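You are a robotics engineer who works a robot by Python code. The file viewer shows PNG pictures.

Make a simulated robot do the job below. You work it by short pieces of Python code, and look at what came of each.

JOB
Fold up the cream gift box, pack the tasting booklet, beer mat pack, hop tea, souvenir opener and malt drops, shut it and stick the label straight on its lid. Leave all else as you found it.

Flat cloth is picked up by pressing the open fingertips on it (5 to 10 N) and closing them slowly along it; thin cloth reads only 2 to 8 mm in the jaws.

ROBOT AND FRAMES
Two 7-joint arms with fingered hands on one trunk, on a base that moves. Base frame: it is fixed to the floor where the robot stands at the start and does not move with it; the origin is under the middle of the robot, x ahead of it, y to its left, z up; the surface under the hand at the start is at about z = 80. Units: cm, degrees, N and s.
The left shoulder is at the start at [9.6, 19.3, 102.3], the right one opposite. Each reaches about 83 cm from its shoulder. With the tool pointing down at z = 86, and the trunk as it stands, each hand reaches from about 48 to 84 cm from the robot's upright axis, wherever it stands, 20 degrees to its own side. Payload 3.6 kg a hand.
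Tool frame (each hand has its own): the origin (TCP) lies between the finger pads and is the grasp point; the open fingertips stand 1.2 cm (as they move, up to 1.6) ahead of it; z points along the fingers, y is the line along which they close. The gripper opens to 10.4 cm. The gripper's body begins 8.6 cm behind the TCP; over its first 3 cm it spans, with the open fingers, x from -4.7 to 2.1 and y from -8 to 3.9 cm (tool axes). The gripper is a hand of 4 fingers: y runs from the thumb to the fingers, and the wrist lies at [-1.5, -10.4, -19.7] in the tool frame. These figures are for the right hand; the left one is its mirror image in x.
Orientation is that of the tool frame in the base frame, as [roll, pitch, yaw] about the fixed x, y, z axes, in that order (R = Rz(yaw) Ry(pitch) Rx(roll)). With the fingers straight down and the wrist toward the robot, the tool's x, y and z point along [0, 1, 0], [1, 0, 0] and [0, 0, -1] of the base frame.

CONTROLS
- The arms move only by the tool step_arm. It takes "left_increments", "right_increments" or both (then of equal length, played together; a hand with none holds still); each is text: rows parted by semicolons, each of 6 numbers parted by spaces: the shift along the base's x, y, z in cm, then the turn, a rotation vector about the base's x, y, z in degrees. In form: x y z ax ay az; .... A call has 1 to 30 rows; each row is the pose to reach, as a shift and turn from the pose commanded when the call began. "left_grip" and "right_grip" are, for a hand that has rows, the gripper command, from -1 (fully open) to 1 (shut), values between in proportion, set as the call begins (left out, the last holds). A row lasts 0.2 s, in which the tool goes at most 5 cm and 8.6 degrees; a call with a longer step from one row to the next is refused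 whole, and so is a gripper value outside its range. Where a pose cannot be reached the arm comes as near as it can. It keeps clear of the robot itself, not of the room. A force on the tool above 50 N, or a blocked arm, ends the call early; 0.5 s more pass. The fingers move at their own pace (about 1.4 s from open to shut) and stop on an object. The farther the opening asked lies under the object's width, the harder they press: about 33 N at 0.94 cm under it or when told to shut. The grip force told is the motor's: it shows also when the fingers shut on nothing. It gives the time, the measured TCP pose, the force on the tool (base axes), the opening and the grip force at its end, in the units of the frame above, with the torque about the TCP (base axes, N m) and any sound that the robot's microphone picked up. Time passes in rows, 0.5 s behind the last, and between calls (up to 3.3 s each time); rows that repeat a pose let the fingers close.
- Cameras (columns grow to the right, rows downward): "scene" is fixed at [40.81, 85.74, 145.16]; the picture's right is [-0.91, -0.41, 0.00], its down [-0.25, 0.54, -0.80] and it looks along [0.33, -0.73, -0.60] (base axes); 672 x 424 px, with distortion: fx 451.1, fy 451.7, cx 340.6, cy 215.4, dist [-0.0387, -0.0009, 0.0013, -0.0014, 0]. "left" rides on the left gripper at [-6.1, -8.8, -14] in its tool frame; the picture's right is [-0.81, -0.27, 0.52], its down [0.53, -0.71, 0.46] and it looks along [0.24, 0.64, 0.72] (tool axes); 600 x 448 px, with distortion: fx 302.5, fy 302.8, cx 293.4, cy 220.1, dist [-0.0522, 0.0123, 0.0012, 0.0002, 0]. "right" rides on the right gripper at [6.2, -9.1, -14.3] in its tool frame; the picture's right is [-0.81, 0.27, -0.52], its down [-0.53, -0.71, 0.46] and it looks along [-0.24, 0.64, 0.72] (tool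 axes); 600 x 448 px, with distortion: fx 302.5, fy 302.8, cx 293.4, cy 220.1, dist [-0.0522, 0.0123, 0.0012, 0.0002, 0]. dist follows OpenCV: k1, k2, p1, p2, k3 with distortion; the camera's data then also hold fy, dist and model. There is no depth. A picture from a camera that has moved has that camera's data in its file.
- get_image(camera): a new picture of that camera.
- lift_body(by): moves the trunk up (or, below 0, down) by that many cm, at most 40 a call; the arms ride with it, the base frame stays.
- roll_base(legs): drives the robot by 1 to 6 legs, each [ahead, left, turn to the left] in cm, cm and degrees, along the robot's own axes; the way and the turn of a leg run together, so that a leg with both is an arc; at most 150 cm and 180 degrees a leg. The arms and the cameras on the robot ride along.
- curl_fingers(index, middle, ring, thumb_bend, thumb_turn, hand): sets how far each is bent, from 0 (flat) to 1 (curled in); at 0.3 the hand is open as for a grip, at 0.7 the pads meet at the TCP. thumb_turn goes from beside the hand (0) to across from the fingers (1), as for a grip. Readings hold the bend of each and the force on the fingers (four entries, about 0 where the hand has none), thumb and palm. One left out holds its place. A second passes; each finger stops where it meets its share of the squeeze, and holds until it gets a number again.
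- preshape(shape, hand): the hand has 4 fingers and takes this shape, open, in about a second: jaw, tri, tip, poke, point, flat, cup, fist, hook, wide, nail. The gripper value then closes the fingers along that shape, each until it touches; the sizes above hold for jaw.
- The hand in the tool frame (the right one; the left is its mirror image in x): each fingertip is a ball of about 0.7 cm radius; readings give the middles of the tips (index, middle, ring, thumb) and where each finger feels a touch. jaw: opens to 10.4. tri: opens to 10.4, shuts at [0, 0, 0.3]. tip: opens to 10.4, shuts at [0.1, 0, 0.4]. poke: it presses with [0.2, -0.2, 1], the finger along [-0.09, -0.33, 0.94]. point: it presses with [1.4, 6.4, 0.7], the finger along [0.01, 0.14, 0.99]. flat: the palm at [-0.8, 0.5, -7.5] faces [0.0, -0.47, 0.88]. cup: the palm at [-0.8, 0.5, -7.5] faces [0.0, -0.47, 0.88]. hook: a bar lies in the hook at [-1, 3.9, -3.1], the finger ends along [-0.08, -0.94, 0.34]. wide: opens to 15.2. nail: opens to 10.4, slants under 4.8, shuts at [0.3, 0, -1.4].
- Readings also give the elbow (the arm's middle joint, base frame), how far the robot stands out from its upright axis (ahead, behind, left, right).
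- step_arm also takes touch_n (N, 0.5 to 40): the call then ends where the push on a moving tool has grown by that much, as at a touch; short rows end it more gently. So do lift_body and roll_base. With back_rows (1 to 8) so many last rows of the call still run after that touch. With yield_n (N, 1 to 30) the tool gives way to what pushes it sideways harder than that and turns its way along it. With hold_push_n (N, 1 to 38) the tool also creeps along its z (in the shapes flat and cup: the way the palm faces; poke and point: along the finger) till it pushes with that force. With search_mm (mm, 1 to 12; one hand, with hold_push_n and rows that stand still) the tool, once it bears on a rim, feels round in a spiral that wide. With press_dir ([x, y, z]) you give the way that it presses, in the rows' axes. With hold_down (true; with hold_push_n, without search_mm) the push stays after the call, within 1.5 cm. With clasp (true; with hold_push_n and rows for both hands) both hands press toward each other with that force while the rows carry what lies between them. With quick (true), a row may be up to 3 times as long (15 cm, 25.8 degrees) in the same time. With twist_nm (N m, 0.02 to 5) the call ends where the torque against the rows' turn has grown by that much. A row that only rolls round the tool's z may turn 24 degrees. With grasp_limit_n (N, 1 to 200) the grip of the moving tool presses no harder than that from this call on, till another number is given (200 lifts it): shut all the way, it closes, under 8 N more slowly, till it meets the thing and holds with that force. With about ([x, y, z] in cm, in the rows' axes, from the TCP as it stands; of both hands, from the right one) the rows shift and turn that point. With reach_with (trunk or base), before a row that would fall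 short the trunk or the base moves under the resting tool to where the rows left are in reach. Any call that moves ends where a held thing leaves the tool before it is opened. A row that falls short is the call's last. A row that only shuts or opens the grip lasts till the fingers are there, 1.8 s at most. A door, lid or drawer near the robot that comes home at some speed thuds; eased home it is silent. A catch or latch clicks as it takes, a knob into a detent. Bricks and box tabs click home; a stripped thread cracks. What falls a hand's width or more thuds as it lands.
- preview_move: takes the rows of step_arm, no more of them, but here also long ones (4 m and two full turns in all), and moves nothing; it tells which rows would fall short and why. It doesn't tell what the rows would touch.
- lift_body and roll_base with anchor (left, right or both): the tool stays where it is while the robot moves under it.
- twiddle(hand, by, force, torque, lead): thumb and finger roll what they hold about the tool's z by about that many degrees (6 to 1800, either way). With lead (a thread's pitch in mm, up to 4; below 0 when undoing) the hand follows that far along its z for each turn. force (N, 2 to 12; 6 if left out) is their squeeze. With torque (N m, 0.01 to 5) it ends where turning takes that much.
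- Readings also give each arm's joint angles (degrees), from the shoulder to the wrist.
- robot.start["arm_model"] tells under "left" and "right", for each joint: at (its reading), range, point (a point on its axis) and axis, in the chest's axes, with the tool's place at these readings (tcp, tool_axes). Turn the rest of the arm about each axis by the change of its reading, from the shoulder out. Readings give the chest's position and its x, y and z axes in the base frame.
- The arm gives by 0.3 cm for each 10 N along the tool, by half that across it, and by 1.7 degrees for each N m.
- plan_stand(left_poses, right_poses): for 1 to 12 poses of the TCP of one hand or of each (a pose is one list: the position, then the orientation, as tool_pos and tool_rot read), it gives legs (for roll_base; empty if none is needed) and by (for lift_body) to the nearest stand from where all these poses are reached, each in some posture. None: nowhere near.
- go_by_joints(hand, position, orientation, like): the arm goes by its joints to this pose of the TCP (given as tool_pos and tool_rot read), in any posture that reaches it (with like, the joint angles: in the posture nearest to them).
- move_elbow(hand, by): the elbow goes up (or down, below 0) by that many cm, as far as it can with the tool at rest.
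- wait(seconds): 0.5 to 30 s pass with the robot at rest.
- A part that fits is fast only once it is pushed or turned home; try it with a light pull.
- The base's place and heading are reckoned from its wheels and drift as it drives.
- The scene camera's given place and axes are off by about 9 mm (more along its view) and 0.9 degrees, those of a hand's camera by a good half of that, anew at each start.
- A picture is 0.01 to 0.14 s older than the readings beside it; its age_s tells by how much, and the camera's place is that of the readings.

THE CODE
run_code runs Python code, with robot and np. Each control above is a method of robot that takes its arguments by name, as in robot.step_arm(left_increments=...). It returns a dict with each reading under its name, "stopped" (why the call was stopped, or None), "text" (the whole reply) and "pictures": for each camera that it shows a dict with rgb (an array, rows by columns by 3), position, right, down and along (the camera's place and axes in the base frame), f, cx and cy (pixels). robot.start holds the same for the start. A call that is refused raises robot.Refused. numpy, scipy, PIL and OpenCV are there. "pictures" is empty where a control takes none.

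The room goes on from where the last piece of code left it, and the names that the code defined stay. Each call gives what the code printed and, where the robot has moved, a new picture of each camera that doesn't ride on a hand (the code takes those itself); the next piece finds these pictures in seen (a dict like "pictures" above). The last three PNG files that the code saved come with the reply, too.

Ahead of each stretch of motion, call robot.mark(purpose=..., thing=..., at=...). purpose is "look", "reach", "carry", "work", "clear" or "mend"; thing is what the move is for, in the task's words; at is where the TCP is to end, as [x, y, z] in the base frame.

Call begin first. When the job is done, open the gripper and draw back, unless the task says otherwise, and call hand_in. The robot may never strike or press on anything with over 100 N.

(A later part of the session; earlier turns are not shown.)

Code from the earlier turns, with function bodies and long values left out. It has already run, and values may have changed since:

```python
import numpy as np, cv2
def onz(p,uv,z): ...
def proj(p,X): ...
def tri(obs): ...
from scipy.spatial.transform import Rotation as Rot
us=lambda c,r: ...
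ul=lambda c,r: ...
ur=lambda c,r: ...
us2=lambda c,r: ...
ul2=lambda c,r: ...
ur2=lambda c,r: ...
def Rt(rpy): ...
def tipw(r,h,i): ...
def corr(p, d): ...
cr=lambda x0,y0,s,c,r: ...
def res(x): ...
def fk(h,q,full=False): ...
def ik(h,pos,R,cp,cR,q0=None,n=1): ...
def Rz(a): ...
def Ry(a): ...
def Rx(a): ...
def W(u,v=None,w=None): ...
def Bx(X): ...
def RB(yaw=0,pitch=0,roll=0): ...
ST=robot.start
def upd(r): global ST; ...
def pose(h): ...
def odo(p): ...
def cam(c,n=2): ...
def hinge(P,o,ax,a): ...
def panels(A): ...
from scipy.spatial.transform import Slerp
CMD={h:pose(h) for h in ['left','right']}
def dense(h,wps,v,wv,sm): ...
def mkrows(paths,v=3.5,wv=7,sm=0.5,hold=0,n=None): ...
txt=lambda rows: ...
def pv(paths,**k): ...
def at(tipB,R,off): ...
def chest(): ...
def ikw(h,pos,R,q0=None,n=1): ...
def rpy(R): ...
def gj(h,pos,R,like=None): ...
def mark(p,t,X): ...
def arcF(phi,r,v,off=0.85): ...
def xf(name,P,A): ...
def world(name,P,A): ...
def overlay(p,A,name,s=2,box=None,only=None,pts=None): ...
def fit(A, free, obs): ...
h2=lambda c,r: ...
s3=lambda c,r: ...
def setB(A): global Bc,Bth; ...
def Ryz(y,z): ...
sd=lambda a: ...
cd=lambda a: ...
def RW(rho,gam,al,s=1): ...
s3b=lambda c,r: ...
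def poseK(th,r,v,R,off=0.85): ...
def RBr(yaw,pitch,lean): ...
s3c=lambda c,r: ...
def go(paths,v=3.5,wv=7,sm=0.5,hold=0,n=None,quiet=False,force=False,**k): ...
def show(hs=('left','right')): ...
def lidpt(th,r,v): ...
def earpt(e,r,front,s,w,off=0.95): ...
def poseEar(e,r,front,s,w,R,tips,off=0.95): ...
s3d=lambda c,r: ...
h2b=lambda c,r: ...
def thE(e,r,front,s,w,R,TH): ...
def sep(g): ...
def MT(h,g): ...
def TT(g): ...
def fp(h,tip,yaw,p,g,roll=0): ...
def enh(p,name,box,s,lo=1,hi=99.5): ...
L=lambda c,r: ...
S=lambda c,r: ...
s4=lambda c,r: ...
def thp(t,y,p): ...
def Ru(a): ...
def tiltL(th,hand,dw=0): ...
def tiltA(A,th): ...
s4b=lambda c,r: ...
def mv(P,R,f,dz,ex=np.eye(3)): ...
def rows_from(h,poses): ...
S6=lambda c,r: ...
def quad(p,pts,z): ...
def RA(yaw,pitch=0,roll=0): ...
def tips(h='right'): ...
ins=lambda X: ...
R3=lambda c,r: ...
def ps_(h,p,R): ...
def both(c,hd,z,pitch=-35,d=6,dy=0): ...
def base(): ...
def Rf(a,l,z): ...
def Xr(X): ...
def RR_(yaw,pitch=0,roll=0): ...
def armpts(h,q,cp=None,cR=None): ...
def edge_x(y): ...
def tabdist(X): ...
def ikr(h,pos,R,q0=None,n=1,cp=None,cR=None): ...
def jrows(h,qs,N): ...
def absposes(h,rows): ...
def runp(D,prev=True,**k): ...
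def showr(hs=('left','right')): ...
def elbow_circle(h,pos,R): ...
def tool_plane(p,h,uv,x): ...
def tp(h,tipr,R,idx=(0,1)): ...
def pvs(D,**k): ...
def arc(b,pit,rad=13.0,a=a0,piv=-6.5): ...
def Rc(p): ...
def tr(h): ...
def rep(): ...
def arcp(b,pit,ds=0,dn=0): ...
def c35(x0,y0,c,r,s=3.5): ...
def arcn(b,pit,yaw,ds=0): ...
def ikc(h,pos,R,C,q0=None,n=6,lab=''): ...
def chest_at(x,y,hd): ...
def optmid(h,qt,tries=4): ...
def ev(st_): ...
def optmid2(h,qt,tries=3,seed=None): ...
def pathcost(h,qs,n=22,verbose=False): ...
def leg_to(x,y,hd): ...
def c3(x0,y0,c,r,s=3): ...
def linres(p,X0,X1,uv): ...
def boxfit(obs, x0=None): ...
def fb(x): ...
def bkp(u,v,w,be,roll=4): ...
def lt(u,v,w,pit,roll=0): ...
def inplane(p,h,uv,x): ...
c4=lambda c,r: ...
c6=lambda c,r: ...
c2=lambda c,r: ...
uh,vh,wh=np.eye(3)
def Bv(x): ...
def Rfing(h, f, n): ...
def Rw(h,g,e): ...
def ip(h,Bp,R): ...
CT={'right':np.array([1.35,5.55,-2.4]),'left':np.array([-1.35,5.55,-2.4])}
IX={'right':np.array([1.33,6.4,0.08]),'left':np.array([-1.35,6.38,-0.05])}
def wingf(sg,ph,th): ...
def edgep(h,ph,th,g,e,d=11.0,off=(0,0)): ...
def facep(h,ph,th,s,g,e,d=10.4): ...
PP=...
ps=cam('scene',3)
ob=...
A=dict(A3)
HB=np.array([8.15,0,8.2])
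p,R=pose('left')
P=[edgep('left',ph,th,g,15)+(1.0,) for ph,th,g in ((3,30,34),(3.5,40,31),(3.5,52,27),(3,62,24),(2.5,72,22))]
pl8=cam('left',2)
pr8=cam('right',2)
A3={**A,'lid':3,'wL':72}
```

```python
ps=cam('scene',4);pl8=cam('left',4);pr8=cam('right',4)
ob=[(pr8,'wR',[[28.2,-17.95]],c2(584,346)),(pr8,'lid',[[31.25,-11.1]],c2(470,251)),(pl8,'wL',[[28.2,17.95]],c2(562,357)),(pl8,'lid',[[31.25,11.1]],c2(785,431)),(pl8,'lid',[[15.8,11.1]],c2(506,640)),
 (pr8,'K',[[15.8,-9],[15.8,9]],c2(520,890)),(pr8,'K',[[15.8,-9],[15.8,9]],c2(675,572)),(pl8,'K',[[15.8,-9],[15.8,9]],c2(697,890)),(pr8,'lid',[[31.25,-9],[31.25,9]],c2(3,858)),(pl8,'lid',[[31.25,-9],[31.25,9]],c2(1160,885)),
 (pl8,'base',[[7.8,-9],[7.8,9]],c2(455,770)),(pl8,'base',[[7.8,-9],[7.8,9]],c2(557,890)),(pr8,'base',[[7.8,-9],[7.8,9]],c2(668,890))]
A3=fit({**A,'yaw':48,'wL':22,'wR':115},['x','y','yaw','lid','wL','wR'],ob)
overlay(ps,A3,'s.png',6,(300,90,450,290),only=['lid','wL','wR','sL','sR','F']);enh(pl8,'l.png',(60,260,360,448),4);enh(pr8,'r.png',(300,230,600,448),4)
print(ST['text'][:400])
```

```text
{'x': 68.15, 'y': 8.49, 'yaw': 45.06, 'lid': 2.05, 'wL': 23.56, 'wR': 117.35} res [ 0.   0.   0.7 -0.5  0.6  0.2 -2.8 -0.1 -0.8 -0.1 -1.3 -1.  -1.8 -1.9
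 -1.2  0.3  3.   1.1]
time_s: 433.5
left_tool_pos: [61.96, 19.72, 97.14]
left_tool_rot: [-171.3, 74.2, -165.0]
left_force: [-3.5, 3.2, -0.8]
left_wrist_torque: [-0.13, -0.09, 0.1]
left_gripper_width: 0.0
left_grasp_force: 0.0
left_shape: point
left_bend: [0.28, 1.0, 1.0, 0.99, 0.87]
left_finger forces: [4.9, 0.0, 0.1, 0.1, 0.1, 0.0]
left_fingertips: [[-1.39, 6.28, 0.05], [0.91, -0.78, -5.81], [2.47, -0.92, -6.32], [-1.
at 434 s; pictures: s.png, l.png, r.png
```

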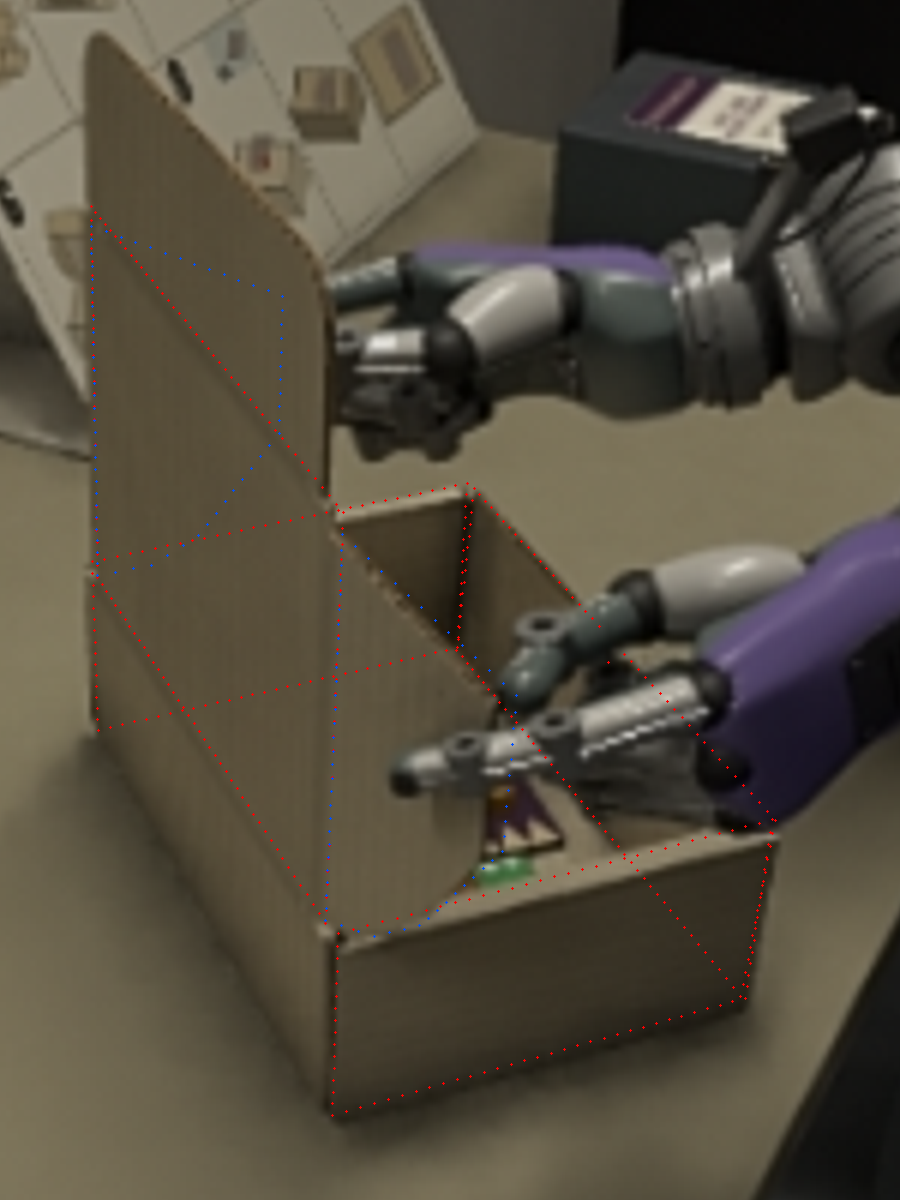

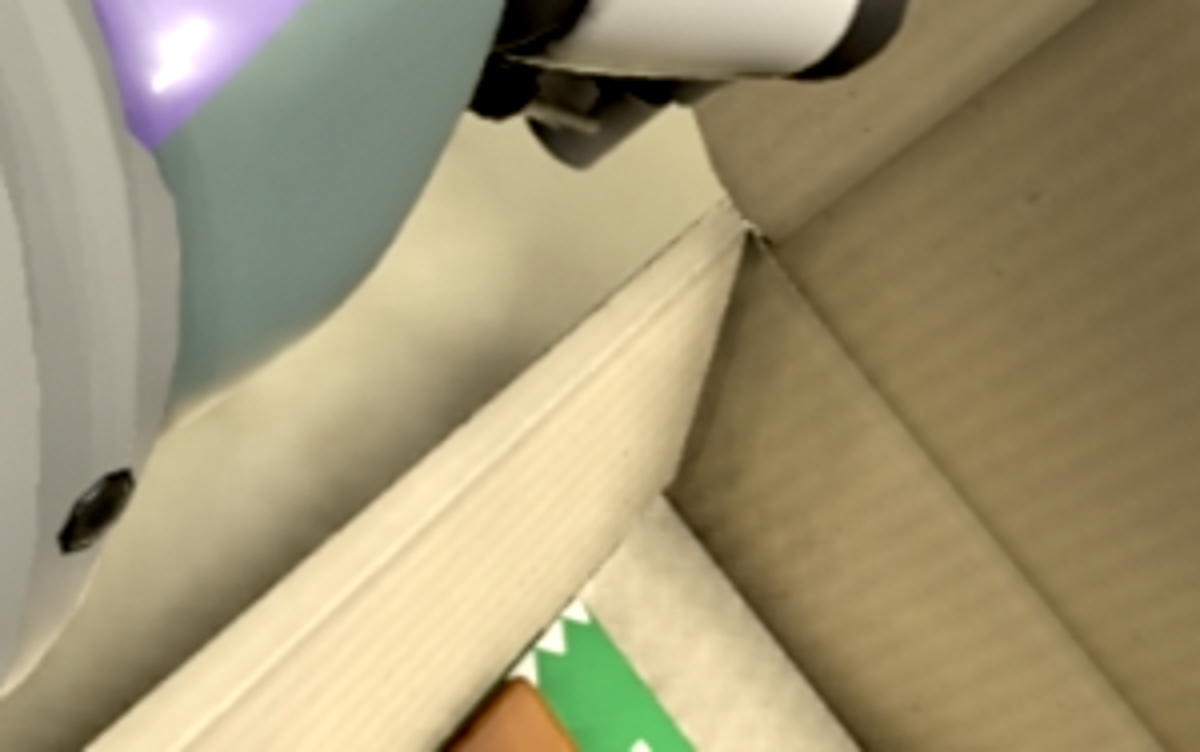

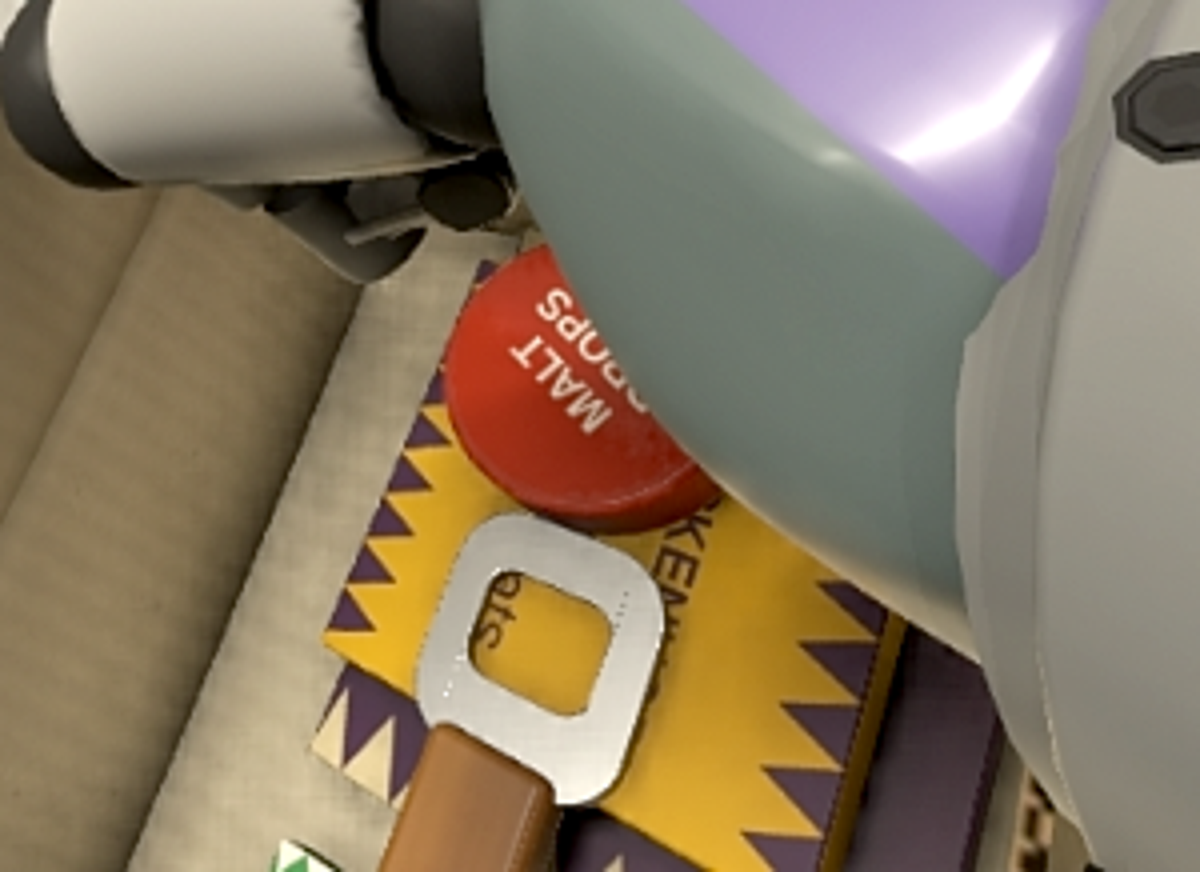

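```python
A=dict(A3);setB(A)
c4l=lambda c,r:c3(60,260,c,r,4)
print('cam',Bx(pl8['position']).round(1),Bx(pr8['position']).round(1))
print('panel lower edge',[Bx(onz(pl8,c4l(*uv),80.4)[0]).round(1) for uv in [(668,493),(580,592),(512,672),(445,745)]])
print('tea corner',Bx(onz(pl8,c4l(578,598),81.55)[0]).round(1),'opener end',Bx(onz(pl8,c4l(520,680),82.5)[0]).round(1))
print('wall top inner',[Bx(onz(pl8,c4l(*uv),88.2)[0]).round(1) for uv in [(745,232),(190,745)]],'outer',[Bx(onz(pl8,c4l(*uv),88.2)[0]).round(1) for uv in [(728,200),(88,745)]])
overlay(pl8,A,'l.png',4,(60,260,360,448),only=['bL','aL','base','K'])
```

```text
cam [-12.3  12.9  28.3] [-11.9   0.4  26.5]
panel lower edge [array([7.8, 7.6, 0.6]), array([4.4, 7.7, 0.6]), array([2.2, 7.6, 0.6]), array([0.4, 7.7, 0.6])]
tea corner [3.6 7.8 1.8] opener end [1.1 7.8 2.7]
wall top inner [array([ 7.5, 11.6,  8.4]), array([-5.6, 11.6,  8.4])] outer [array([ 7.7, 12.4,  8.4]), array([-6.4, 12.4,  8.4])]
at 434 s; pictures: l.png
```

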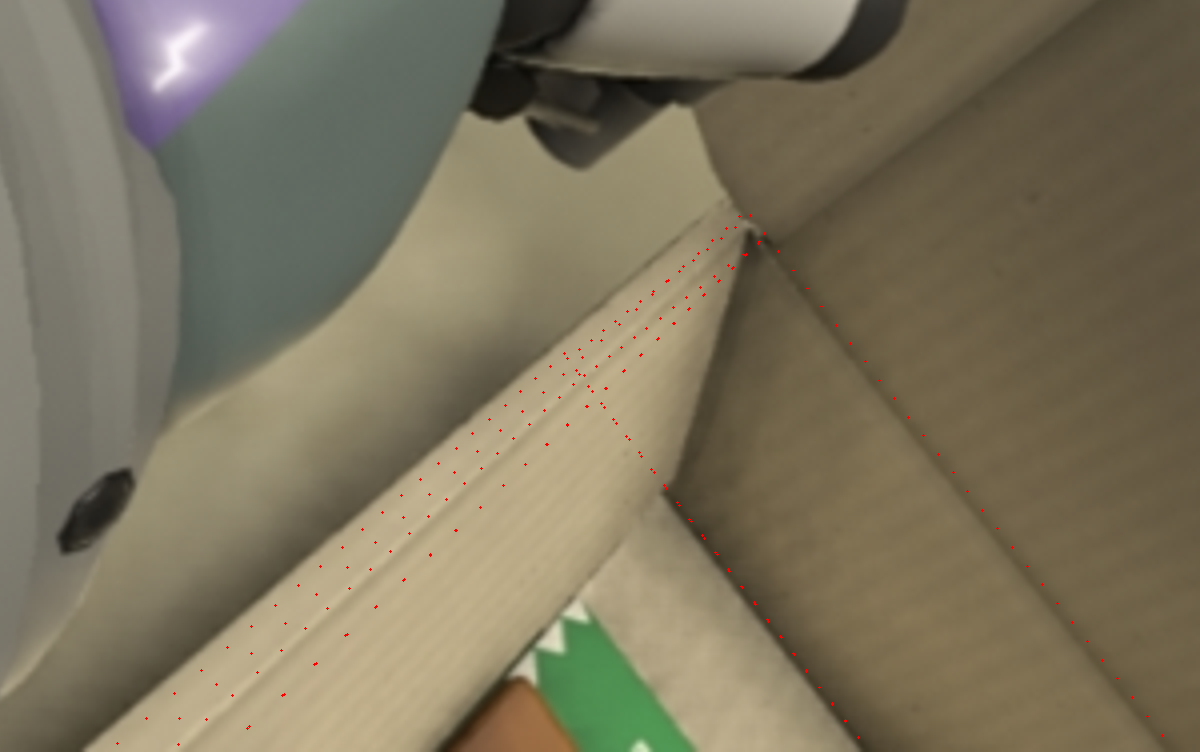

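```python
HB=np.array([8.15,0,8.2])
pR,RR0=pose('right');pL,RL0=pose('left')
bR=Bx(tipw(ST,'right',0));eL=Bx(pL+RL0@np.array(ST['left_touch'][0]));print(bR.round(2),eL.round(2),Bx(world('wL',[[26.6,17.95]],A)[0]).round(2))
A0=dict(A);offR=np.array(ST['right_fingertips'][0]);CT['left']=np.array([-1.42,5.35,-2.05])
dR=CMD['right'][0]-pR;print(dR)
PL=[];PR=[]
for th,g,f in ((32,30,.15),(42,28,.35),(53,26,.58),(63,24,.8),(72,22,1)):
    setB({**A0,'x':A0['x']+(67.6-A0['x'])*f,'y':A0['y']+(11.0-A0['y'])*f,'yaw':A0['yaw']+(33-A0['yaw'])*f})
    PL.append(edgep('left',1,th,g,15,d=10.8)+(0.9,));PR.append((W(*bR)-RR0@offR+dR,RR0,0.9))
A1={**A0,'x':67.6,'y':11.0,'yaw':33};setB(A1)
print([np.round(p[0],1).tolist() for p in PL],[np.round(p[0],1).tolist() for p in PR],CMD['left'][0].round(1),CMD['right'][0].round(1))
# keep both hands in step: one row pair per waypoint
def sub(h,P,n=2):
    out=[];p0,R0=CMD[h]
    for p in P:
        sl=Slerp([0,1],Rot.from_matrix([R0,p[1]]))
        out+=[(p0+(p[0]-p0)*k/n,sl(k/n).as_matrix()) for k in range(1,n+1)];p0,R0=p[:2]
    return out
mark('work','cream gift box',PL[-1][0]);runp({'left':sub('left',PL),'right':sub('right',PR)});show()
pl8=cam('left',2);pr8=cam('right',2);A3={**A1,'wL':72};overlay(pr8,A3,'r.png',2,only=['lid','wL','wR','tuck','K']);overlay(pl8,A3,'l.png',2,only=['lid','wL','wR','tuck','K']);print(ST['left_touch'],ST['right_touch'])
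```

```text
[ 4.41 -9.84 17.84] [ 5.76 17.6  19.05] [ 5.24 17.38 19.01]
[-0.04253386  0.25793548  0.17970293]
[[61.8, 18.9, 97.0], [62.0, 18.6, 97.0], [62.4, 18.2, 97.0], [62.9, 17.9, 97.0], [63.5, 17.6, 97.0]] [[71.8, 7.5, 96.7], [71.5, 7.6, 96.7], [71.2, 7.7, 96.7], [70.8, 7.8, 96.7], [70.5, 7.9, 96.7]] [62.2 19.3 97. ] [72.   7.4 96.7]
t 436.1  
left B [ 0.03  7.76 17.27] F [0.1 2.1 0.4] w 9.61 ff [0.6, 0.0, 0.1, 0.1, 0.0, 0.0] q [57, 15, -51, 115, -41, -95, 144]
   tips [[3.4, 12.9, 18.2], [-5.4, 10.0, 18.0], [-6.3, 10.3, 16.6], [-0.2, 11.5, 19.7]]
right B [ 0.71 -4.1  16.8 ] F [ 0.1 -0.6  0. ] w 0.0 ff [0.0, 0.0, 0.0, 0.1, 0.0, 0.1] q [47, 12, -25, 112, -6, -51, 107]
   tips [[4.3, -9.2, 17.8], [-4.5, -6.6, 17.3], [-5.5, -6.8, 16.1], [0.6, -8.0, 19.1]]
Traceback (most recent call last):
  File "code221", line 20, in <module>
    pl8=cam('left',2);pr8=cam('right',2);A3={**A1,'wL':72};overlay(pr8,A3,'r.png',2,only=['lid','wL','wR','tuck','K']);overlay(pl8,A3,'l.png',2,only=['lid','wL','wR','tuck','K']);print(ST['left_touch'],ST['right_touch'])
                                                                                                                                                                                                          ~~^^^^^^^^^^^^^^^
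KeyError: 'right_touch'
at 436 s; pictures: scene, r.png, l.png
```

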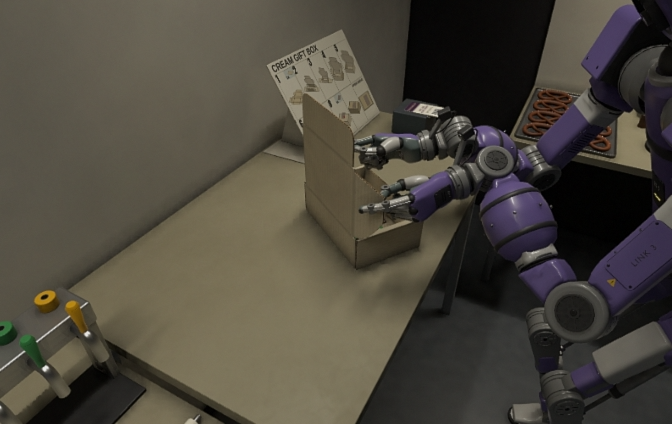

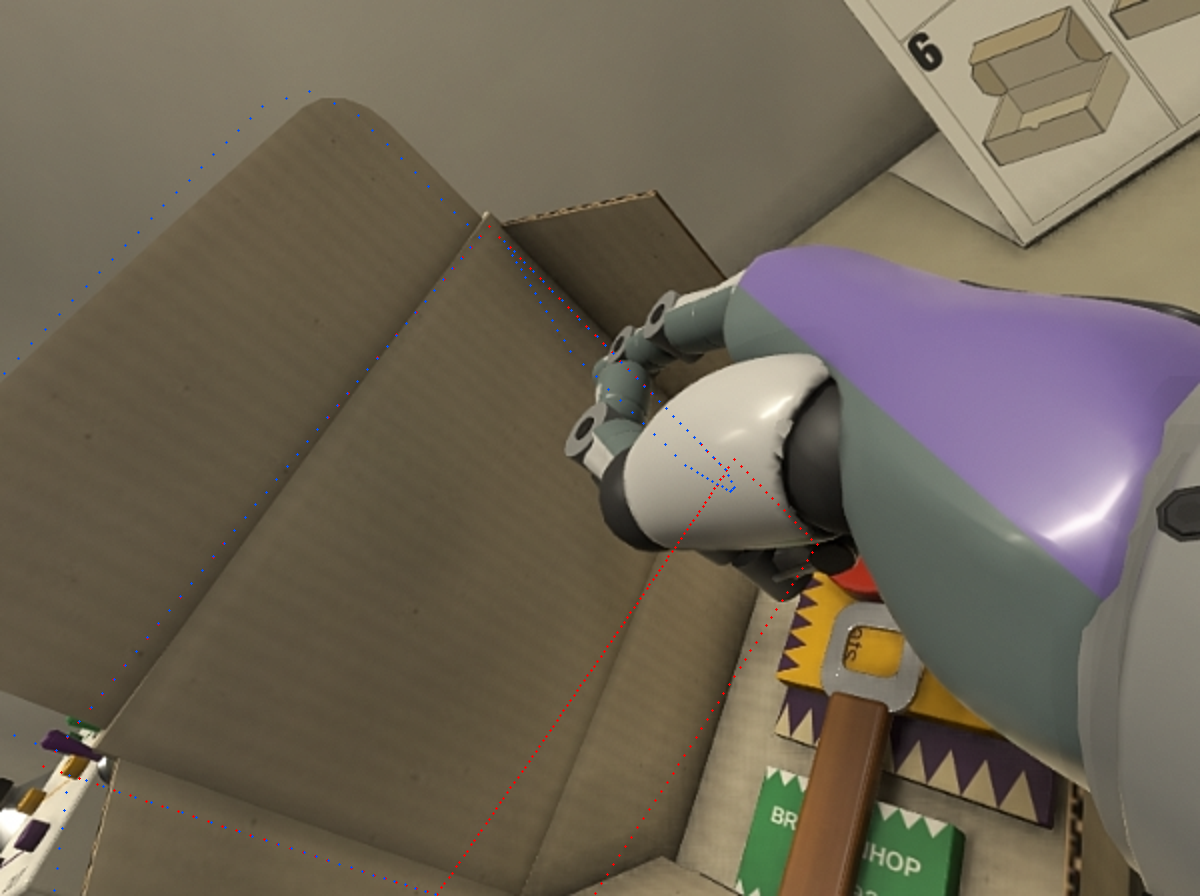

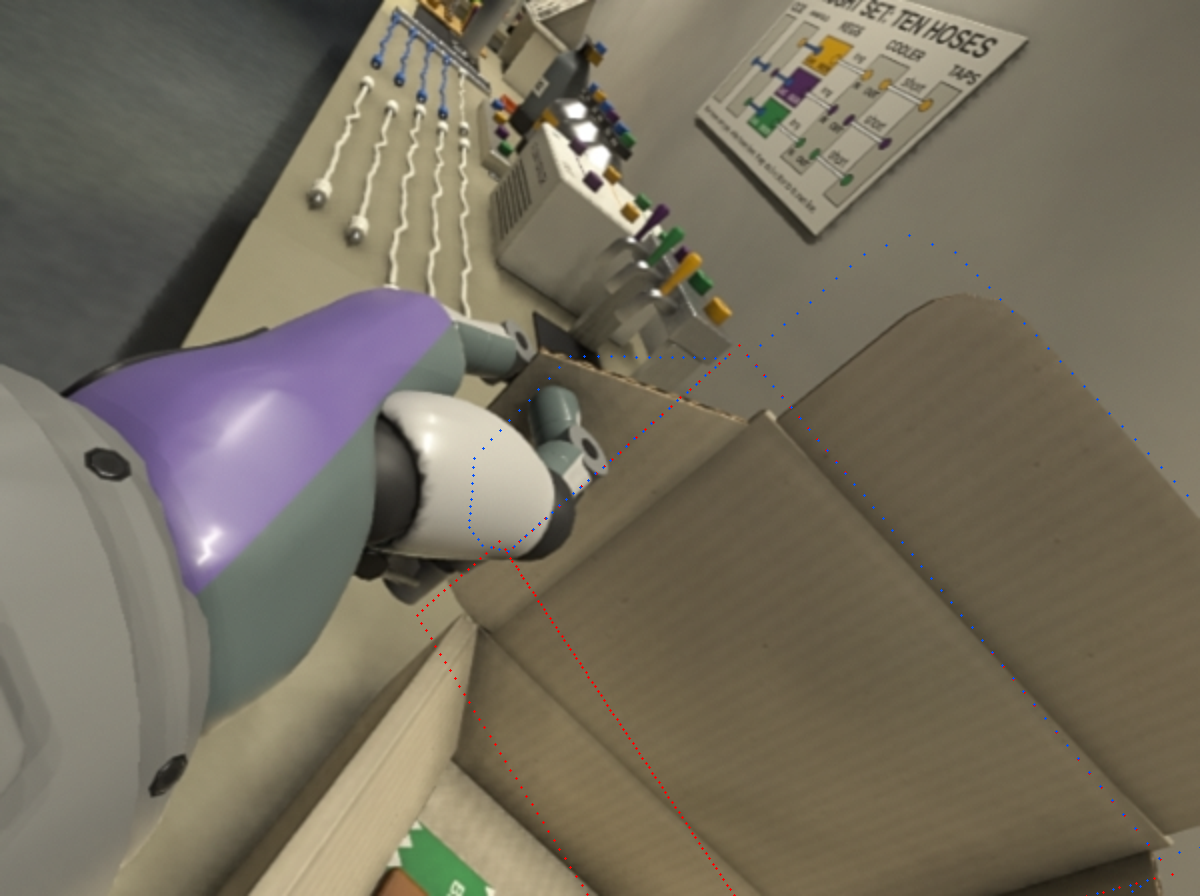

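```python
ps=cam('scene',4);pl8=cam('left',4);pr8=cam('right',4)
ob=[(pr8,'wR',[[28.2,-17.95]],c2(655,192)),(pr8,'lid',[[31.25,-11.1]],c2(487,213)),(pr8,'lid',[[31.25,11.1]],c2(97,747)),(pl8,'wL',[[28.2,17.95]],c2(543,351)),(pl8,'lid',[[31.25,11.1]],c2(768,411)),(pl8,'lid',[[31.25,-11.1]],c2(1168,843)),(pl8,'lid',[[15.8,11.1]],c2(487,630)),
 (pr8,'K',[[15.8,-9],[15.8,9]],c2(525,890)),(pr8,'K',[[15.8,-9],[15.8,9]],c2(655,560)),(pl8,'K',[[15.8,-9],[15.8,9]],c2(730,890)),
 (pl8,'base',[[7.8,-9],[7.8,9]],c2(453,760)),(pl8,'base',[[7.8,-9],[7.8,9]],c2(590,890)),(pr8,'base',[[7.8,-9],[7.8,9]],c2(680,850)),(pr8,'base',[[7.8,-9],[7.8,9]],c2(755,600))]
A=fit({**A0,'wL':15,'wR':70},['x','y','yaw','lid','wL','wR'],ob);setB(A)
show()
overlay(ps,A,'s.png',6,(290,80,450,290),only=['lid','wL','wR','sL','sR','F']);enh(pl8,'l.png',(60,260,360,448),4);overlay(pr8,A,'r.png',2,only=['lid','wL','wR','tuck','K','bL'])
print('panel corner',[Bx(onz(pr8,c2(665,858),z)[0]).round(1) for z in (80.5,81.2,82)]);X,e=tri([(pr8,c2(665,858)),(pl8,c2(453,760))]);print(Bx(X).round(1),e)
```

```text
{'x': 70.5, 'y': 6.77, 'yaw': 52.07, 'lid': 0.39, 'wL': 21.91, 'wR': 88.95} res [-4.3 -0.7 -0.4 -1.3 -8.3  0.9  0.9  0.1 -0.6 -0.2  2.3  0.2  1.5  2.
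 -1.7 -1.  -8.3  0.6 -0.9  1.   1.6]
t 436.1  
left B [ 4.13 12.21 17.27] F [0.8 1.9 0.4] w 9.61 ff [0.6, 0.0, 0.1, 0.1, 0.0, 0.0] q [57, 15, -51, 115, -41, -95, 144]
   tips [[8.9, 15.9, 18.2], [-0.3, 16.1, 18.0], [-1.0, 16.7, 16.6], [5.2, 15.8, 19.7]]
right B [ 0.89  0.78 16.8 ] F [-0.1 -0.6  0. ] w 0.0 ff [0.0, 0.0, 0.0, 0.1, 0.0, 0.1] q [47, 12, -25, 112, -6, -51, 107]
   tips [[2.6, -5.2, 17.8], [-4.9, 0.1, 17.3], [-5.9, 0.2, 16.1], [-0.5, -2.8, 19.1]]
panel corner [array([8.4, 7.7, 0.7]), array([7.8, 7.7, 1.4]), array([7.1, 7.7, 2.2])]
[6.9 7.7 2.2] [array([2. , 1.8]), array([ 1.9, -1.5])]
at 436 s; pictures: s.png, l.png, r.png
```

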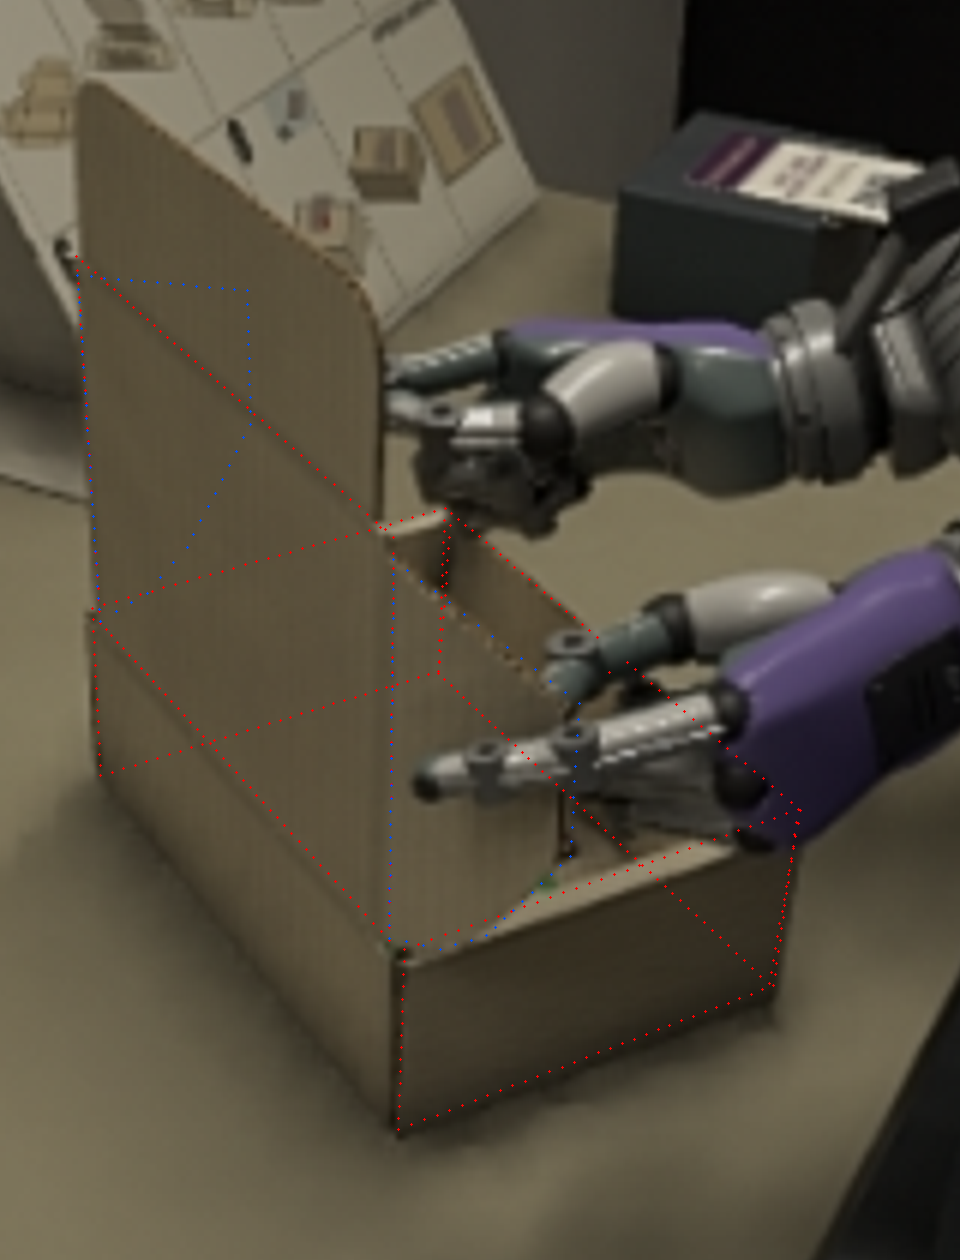

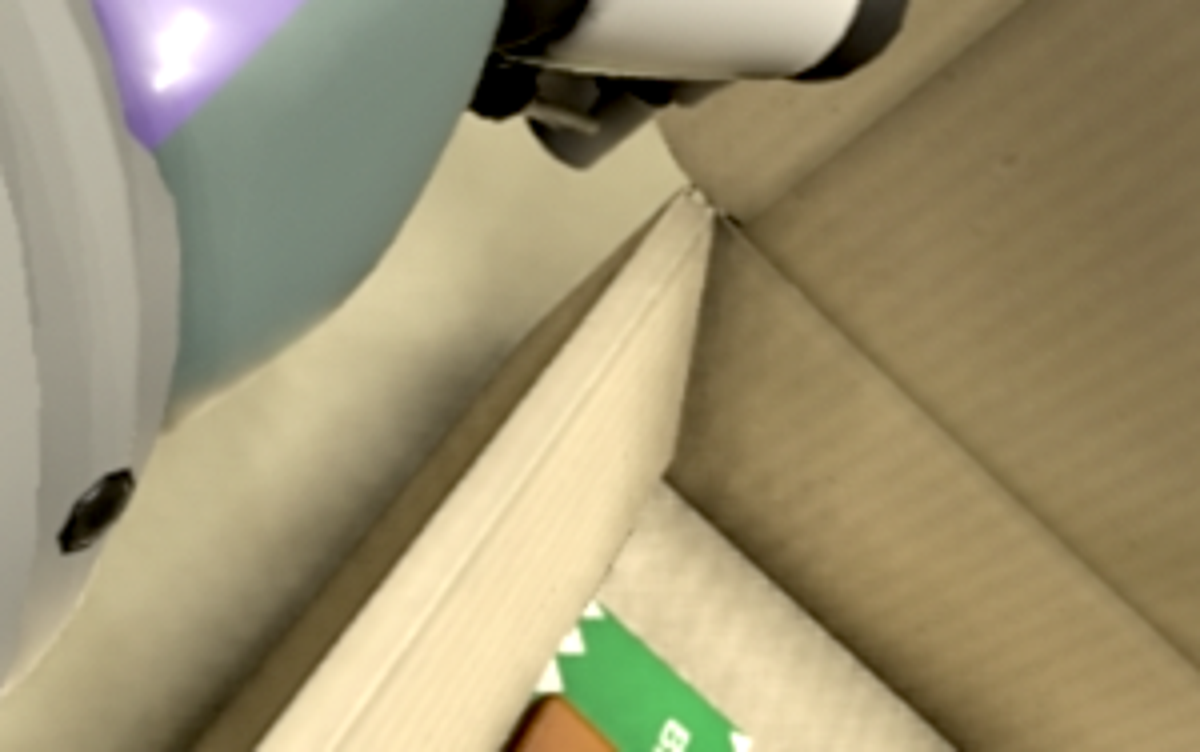

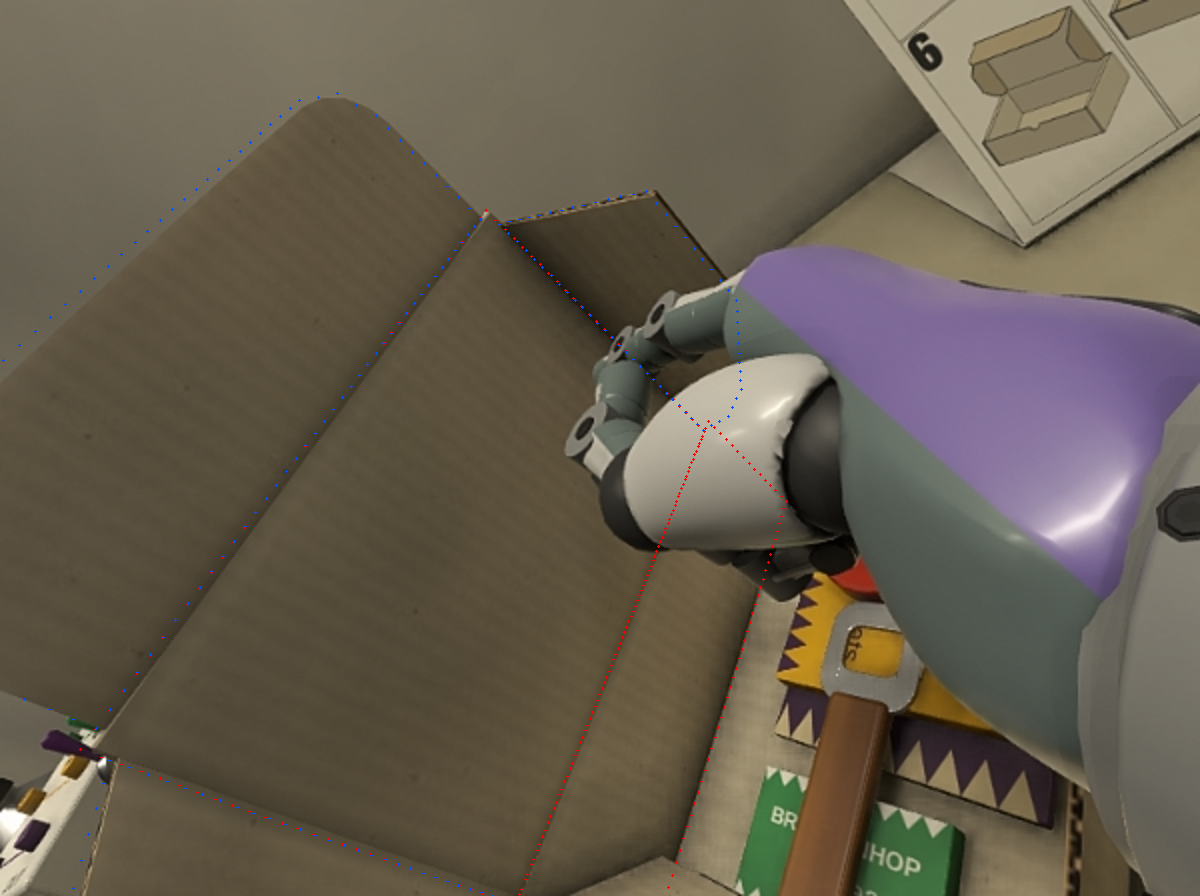

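```python
CMD['left']=pose('left');CMD['right']=pose('right')
RLp=RB(-90);RLw=RB(-80,0)
sl=Slerp([0,1],Rot.from_matrix([CMD['left'][1],RLp]));sr=Slerp([0,1],Rot.from_matrix([CMD['right'][1],RA(17,12)]))
PL=[(W(2.5,15.5,17.6),CMD['left'][1],2.5),(W(-4,16,17),sl(0.35).as_matrix()),(W(-2.5,13,14.5),sl(0.8).as_matrix()),(W(-1.3,11.6,12),RLp)]
PR=[(W(-4,-1,18.5),CMD['right'][1]),(np.array([62,-3,106.]),sr(0.5).as_matrix()),(np.array([65,-4,114.]),RA(17,12))]
for h,P in (('left',PL),('right',PR)): print(h,np.degrees(Rot.from_matrix(P[-1][1]@CMD[h][1].T).magnitude()));ikw(h,*P[-1][:2],q0=[100,30,-70,80,60,-70,20])
pv({'left':PL,'right':PR},v=4,wv=8)
setB({**A,'x':66,'y':10,'yaw':18});ikw('left',W(-1.3,11.6,4.2),RB(-90),q0=[100,30,-70,80,60,-70,0]);ikw('right',W(8.3,7,24.7),RB(0),q0=[120,30,-80,80,60,-70,60]);setB(A)
```

```text
left 142.71838301923603
left q [ 98.  39. -70. 102.  72. -63.   6.] err 0.0 margin 42 elbowB [-0. 51. 28.] wristB [ 0. 22. 32.]
right 82.53697219586932
right q [133.  48. -76. 119.  64. -89.  67.] err 0.0 margin 25 elbowB [-48. -10.  42.] wristB [-24.   5.  51.]
{'left': 21, 'right': 21} every row is in reach
left fingertips at the last pose, as now bent (base frame): [[64.7, 8.1, 91.8], [60.6, 14.1, 97.6], [61.4, 15.5, 98.1], [62.0, 9.6, 94.5]]
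right fingertips at the last pose, as now bent (base frame): [[70.4, -1.1, 115.3], [63.5, -5.7, 119.4], [63.5, -7.2, 120.0], [66.8, -1.7, 117.3]]
left q [ 91.  34. -64.  72.  97. -72. -62.] err 0.0 margin 43 elbowB [-25.  36.  24.] wristB [ 0. 22. 24.]
right q [124.   1. -82.  58.  60. -78.  56.] err 0.0 margin 24 elbowB [-21. -16.  40.] wristB [-2.  5. 44.]
at 436 s; pictures: scene
```

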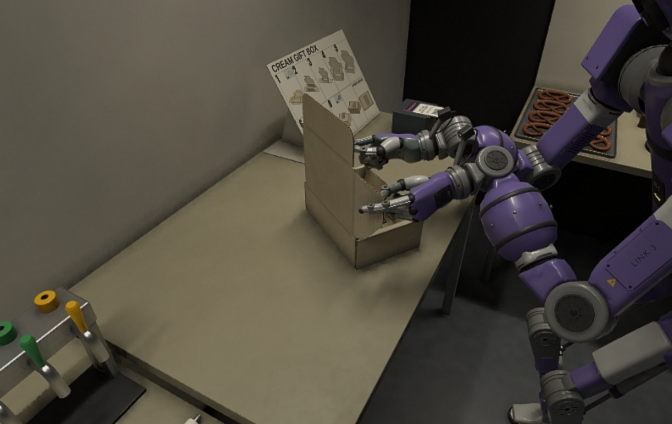

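```python
mark('mend','cream gift box',W(-1.3,11.6,4.2));go({'left':PL,'right':PR},v=4,wv=8.2)
upd(robot.preshape(shape='jaw',hand='left'));upd(robot.preshape(shape='jaw',hand='right'));tips('left')
pl8=cam('left',3);pr8=cam('right',3);A['wL']=0;overlay(pr8,A,'r.png',2,only=['lid','wL','wR','tuck','K','base','F']);overlay(pl8,A,'l.png',2,only=['base','aL','F'],pts=[tipw(ST,'left',i) for i in range(4)])
```

```text
t 440.9  
left B [-1.24 11.58 11.96] F [ 0.1  0.4 -0.7] w 9.61 ff [0.0, 0.0, 0.0, 0.0, 0.0, 0.0] q [109, 40, -84, 102, 77, -54, 8]
   tips [[-2.5, 5.3, 11.9], [-0.3, 12.4, 17.8], [1.2, 12.5, 18.3], [-3.1, 8.5, 14.6]]
right B [-12.06  -2.29  34.4 ] F [-0.1  0.7 -0.4] w 0.0 ff [0.0, 0.0, 0.1, 0.1, 0.0, 0.0] q [113, 41, -51, 119, 55, -104, 58]
   tips [[-6.4, -4.6, 35.7], [-14.2, -2.1, 39.8], [-15.3, -3.0, 40.4], [-9.0, -2.2, 37.7]]
[60.61, 12.9, 91.76] [-180.0, -0.1, 52.1] w 9.84 gf 0.1 bend [0.3, 0.3, 0.3, 0.34, 0.97] 
  [[-0.63, 5.8, 0.37], [1.14, 5.75, 0.36], [2.8, 5.83, 0.03], [0.05, -5.99, 0.05]] 
  touch None 
  z [91.39, 91.4, 91.73, 91.71]
at 443 s; pictures: scene, r.png, l.png
```

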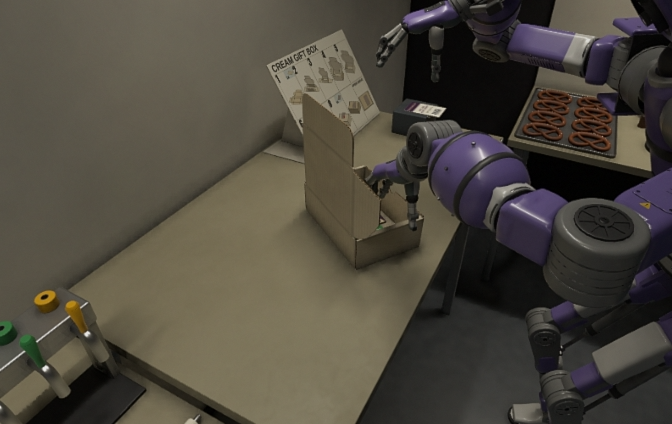

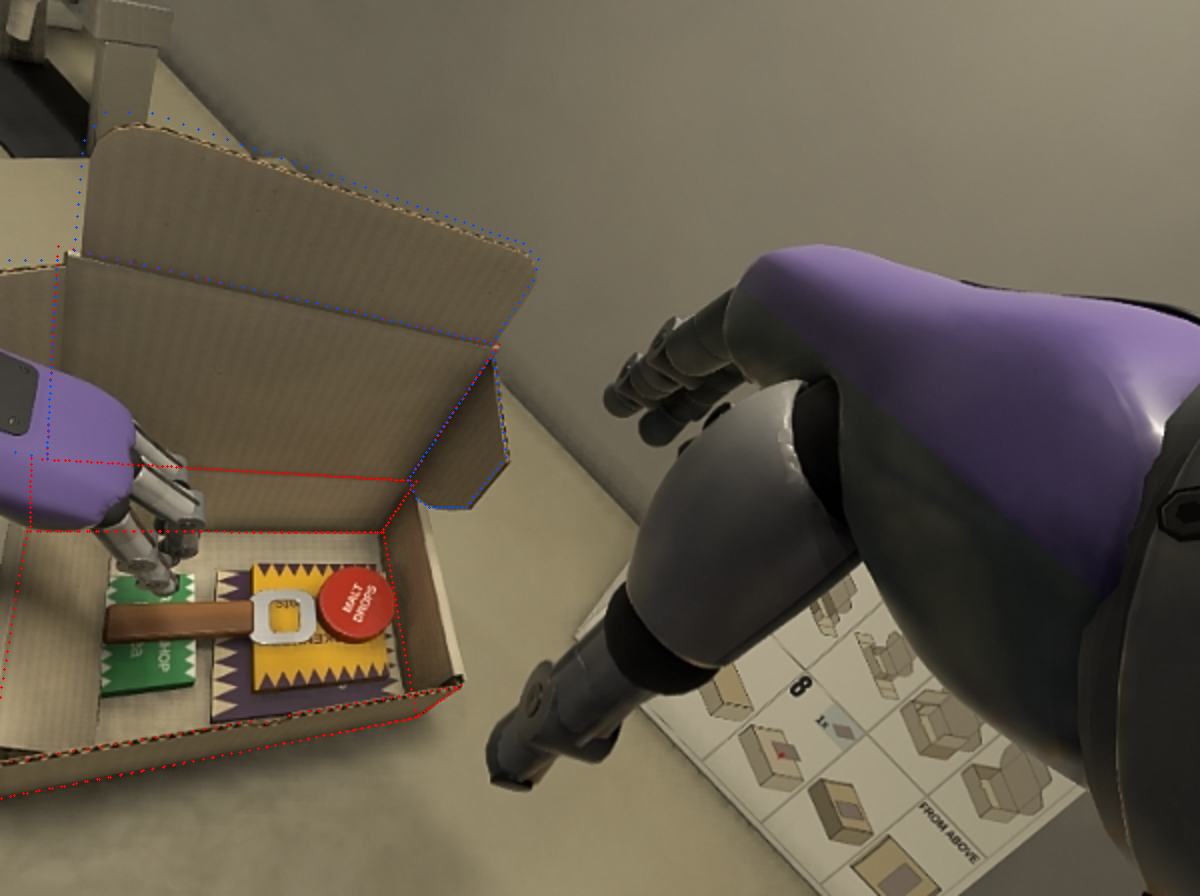

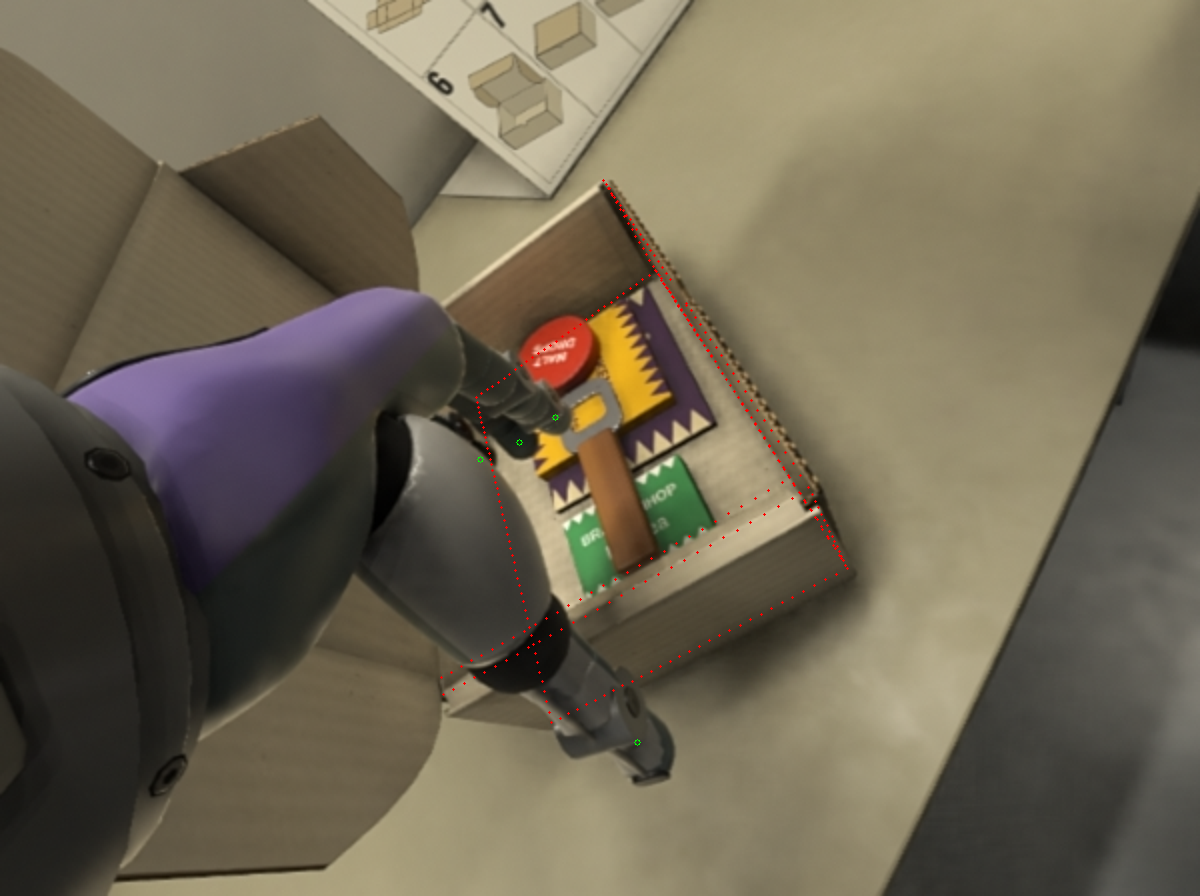

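```python
go({'left':[(W(-1.3,11.6,4.3),RB(-90))]},v=2.2,left_grip=-0.55,quiet=True);show(['left'])
upd(robot.step_arm(left_increments='0 0 0 0 0 0',left_grip=1,grasp_limit_n=200));show(['left']);tips('left')
pl8=cam('left',3);pr8=cam('right',3);enh(pr8,'r.png',(0,200,250,420),4);overlay(pl8,A,'l.png',2,only=['base','aL','F'])
```

```text
t 446.5  
left B [-1.29 11.65  4.43] F [0.  0.  0.2] w 7.94 ff [0.0, 0.0, 0.0, 0.1, 0.1, 0.0] q [100, 39, -87, 97, 71, -47, 7]
   tips [[-1.9, 7.0, 4.1], [-0.2, 7.0, 4.0], [1.5, 6.9, 4.4], [-1.3, 16.5, 4.1]]
t 450.0  
left B [-1.27 11.68  4.42] F [0.4 0.2 0.2] w 2.89 ff [10.3, 1.4, 0.0, 0.1, 12.1, 0.0] q [100, 39, -87, 98, 71, -47, 7]
   tips [[-1.8, 9.6, 4.1], [-0.3, 9.4, 4.2], [1.6, 9.3, 4.6], [-1.5, 11.5, 4.8]]
[60.5, 12.95, 84.22] [-180.0, -0.1, 52.1] w 2.89 gf 33.4 bend [0.6, 0.59, 0.57, 0.84, 1.0] 
  [[-0.54, 2.1, 0.28], [0.99, 2.28, 0.19], [2.82, 2.37, -0.13], [-0.19, 0.22, -0.36]] 
  touch [[-0.44, 1.72, 0.17], [1.07, 1.69, 0.21], None, [-0.2, 0.87, -0.4]] 
  z [83.94, 84.03, 84.35, 84.58]
at 450 s; pictures: scene, r.png, l.png
```

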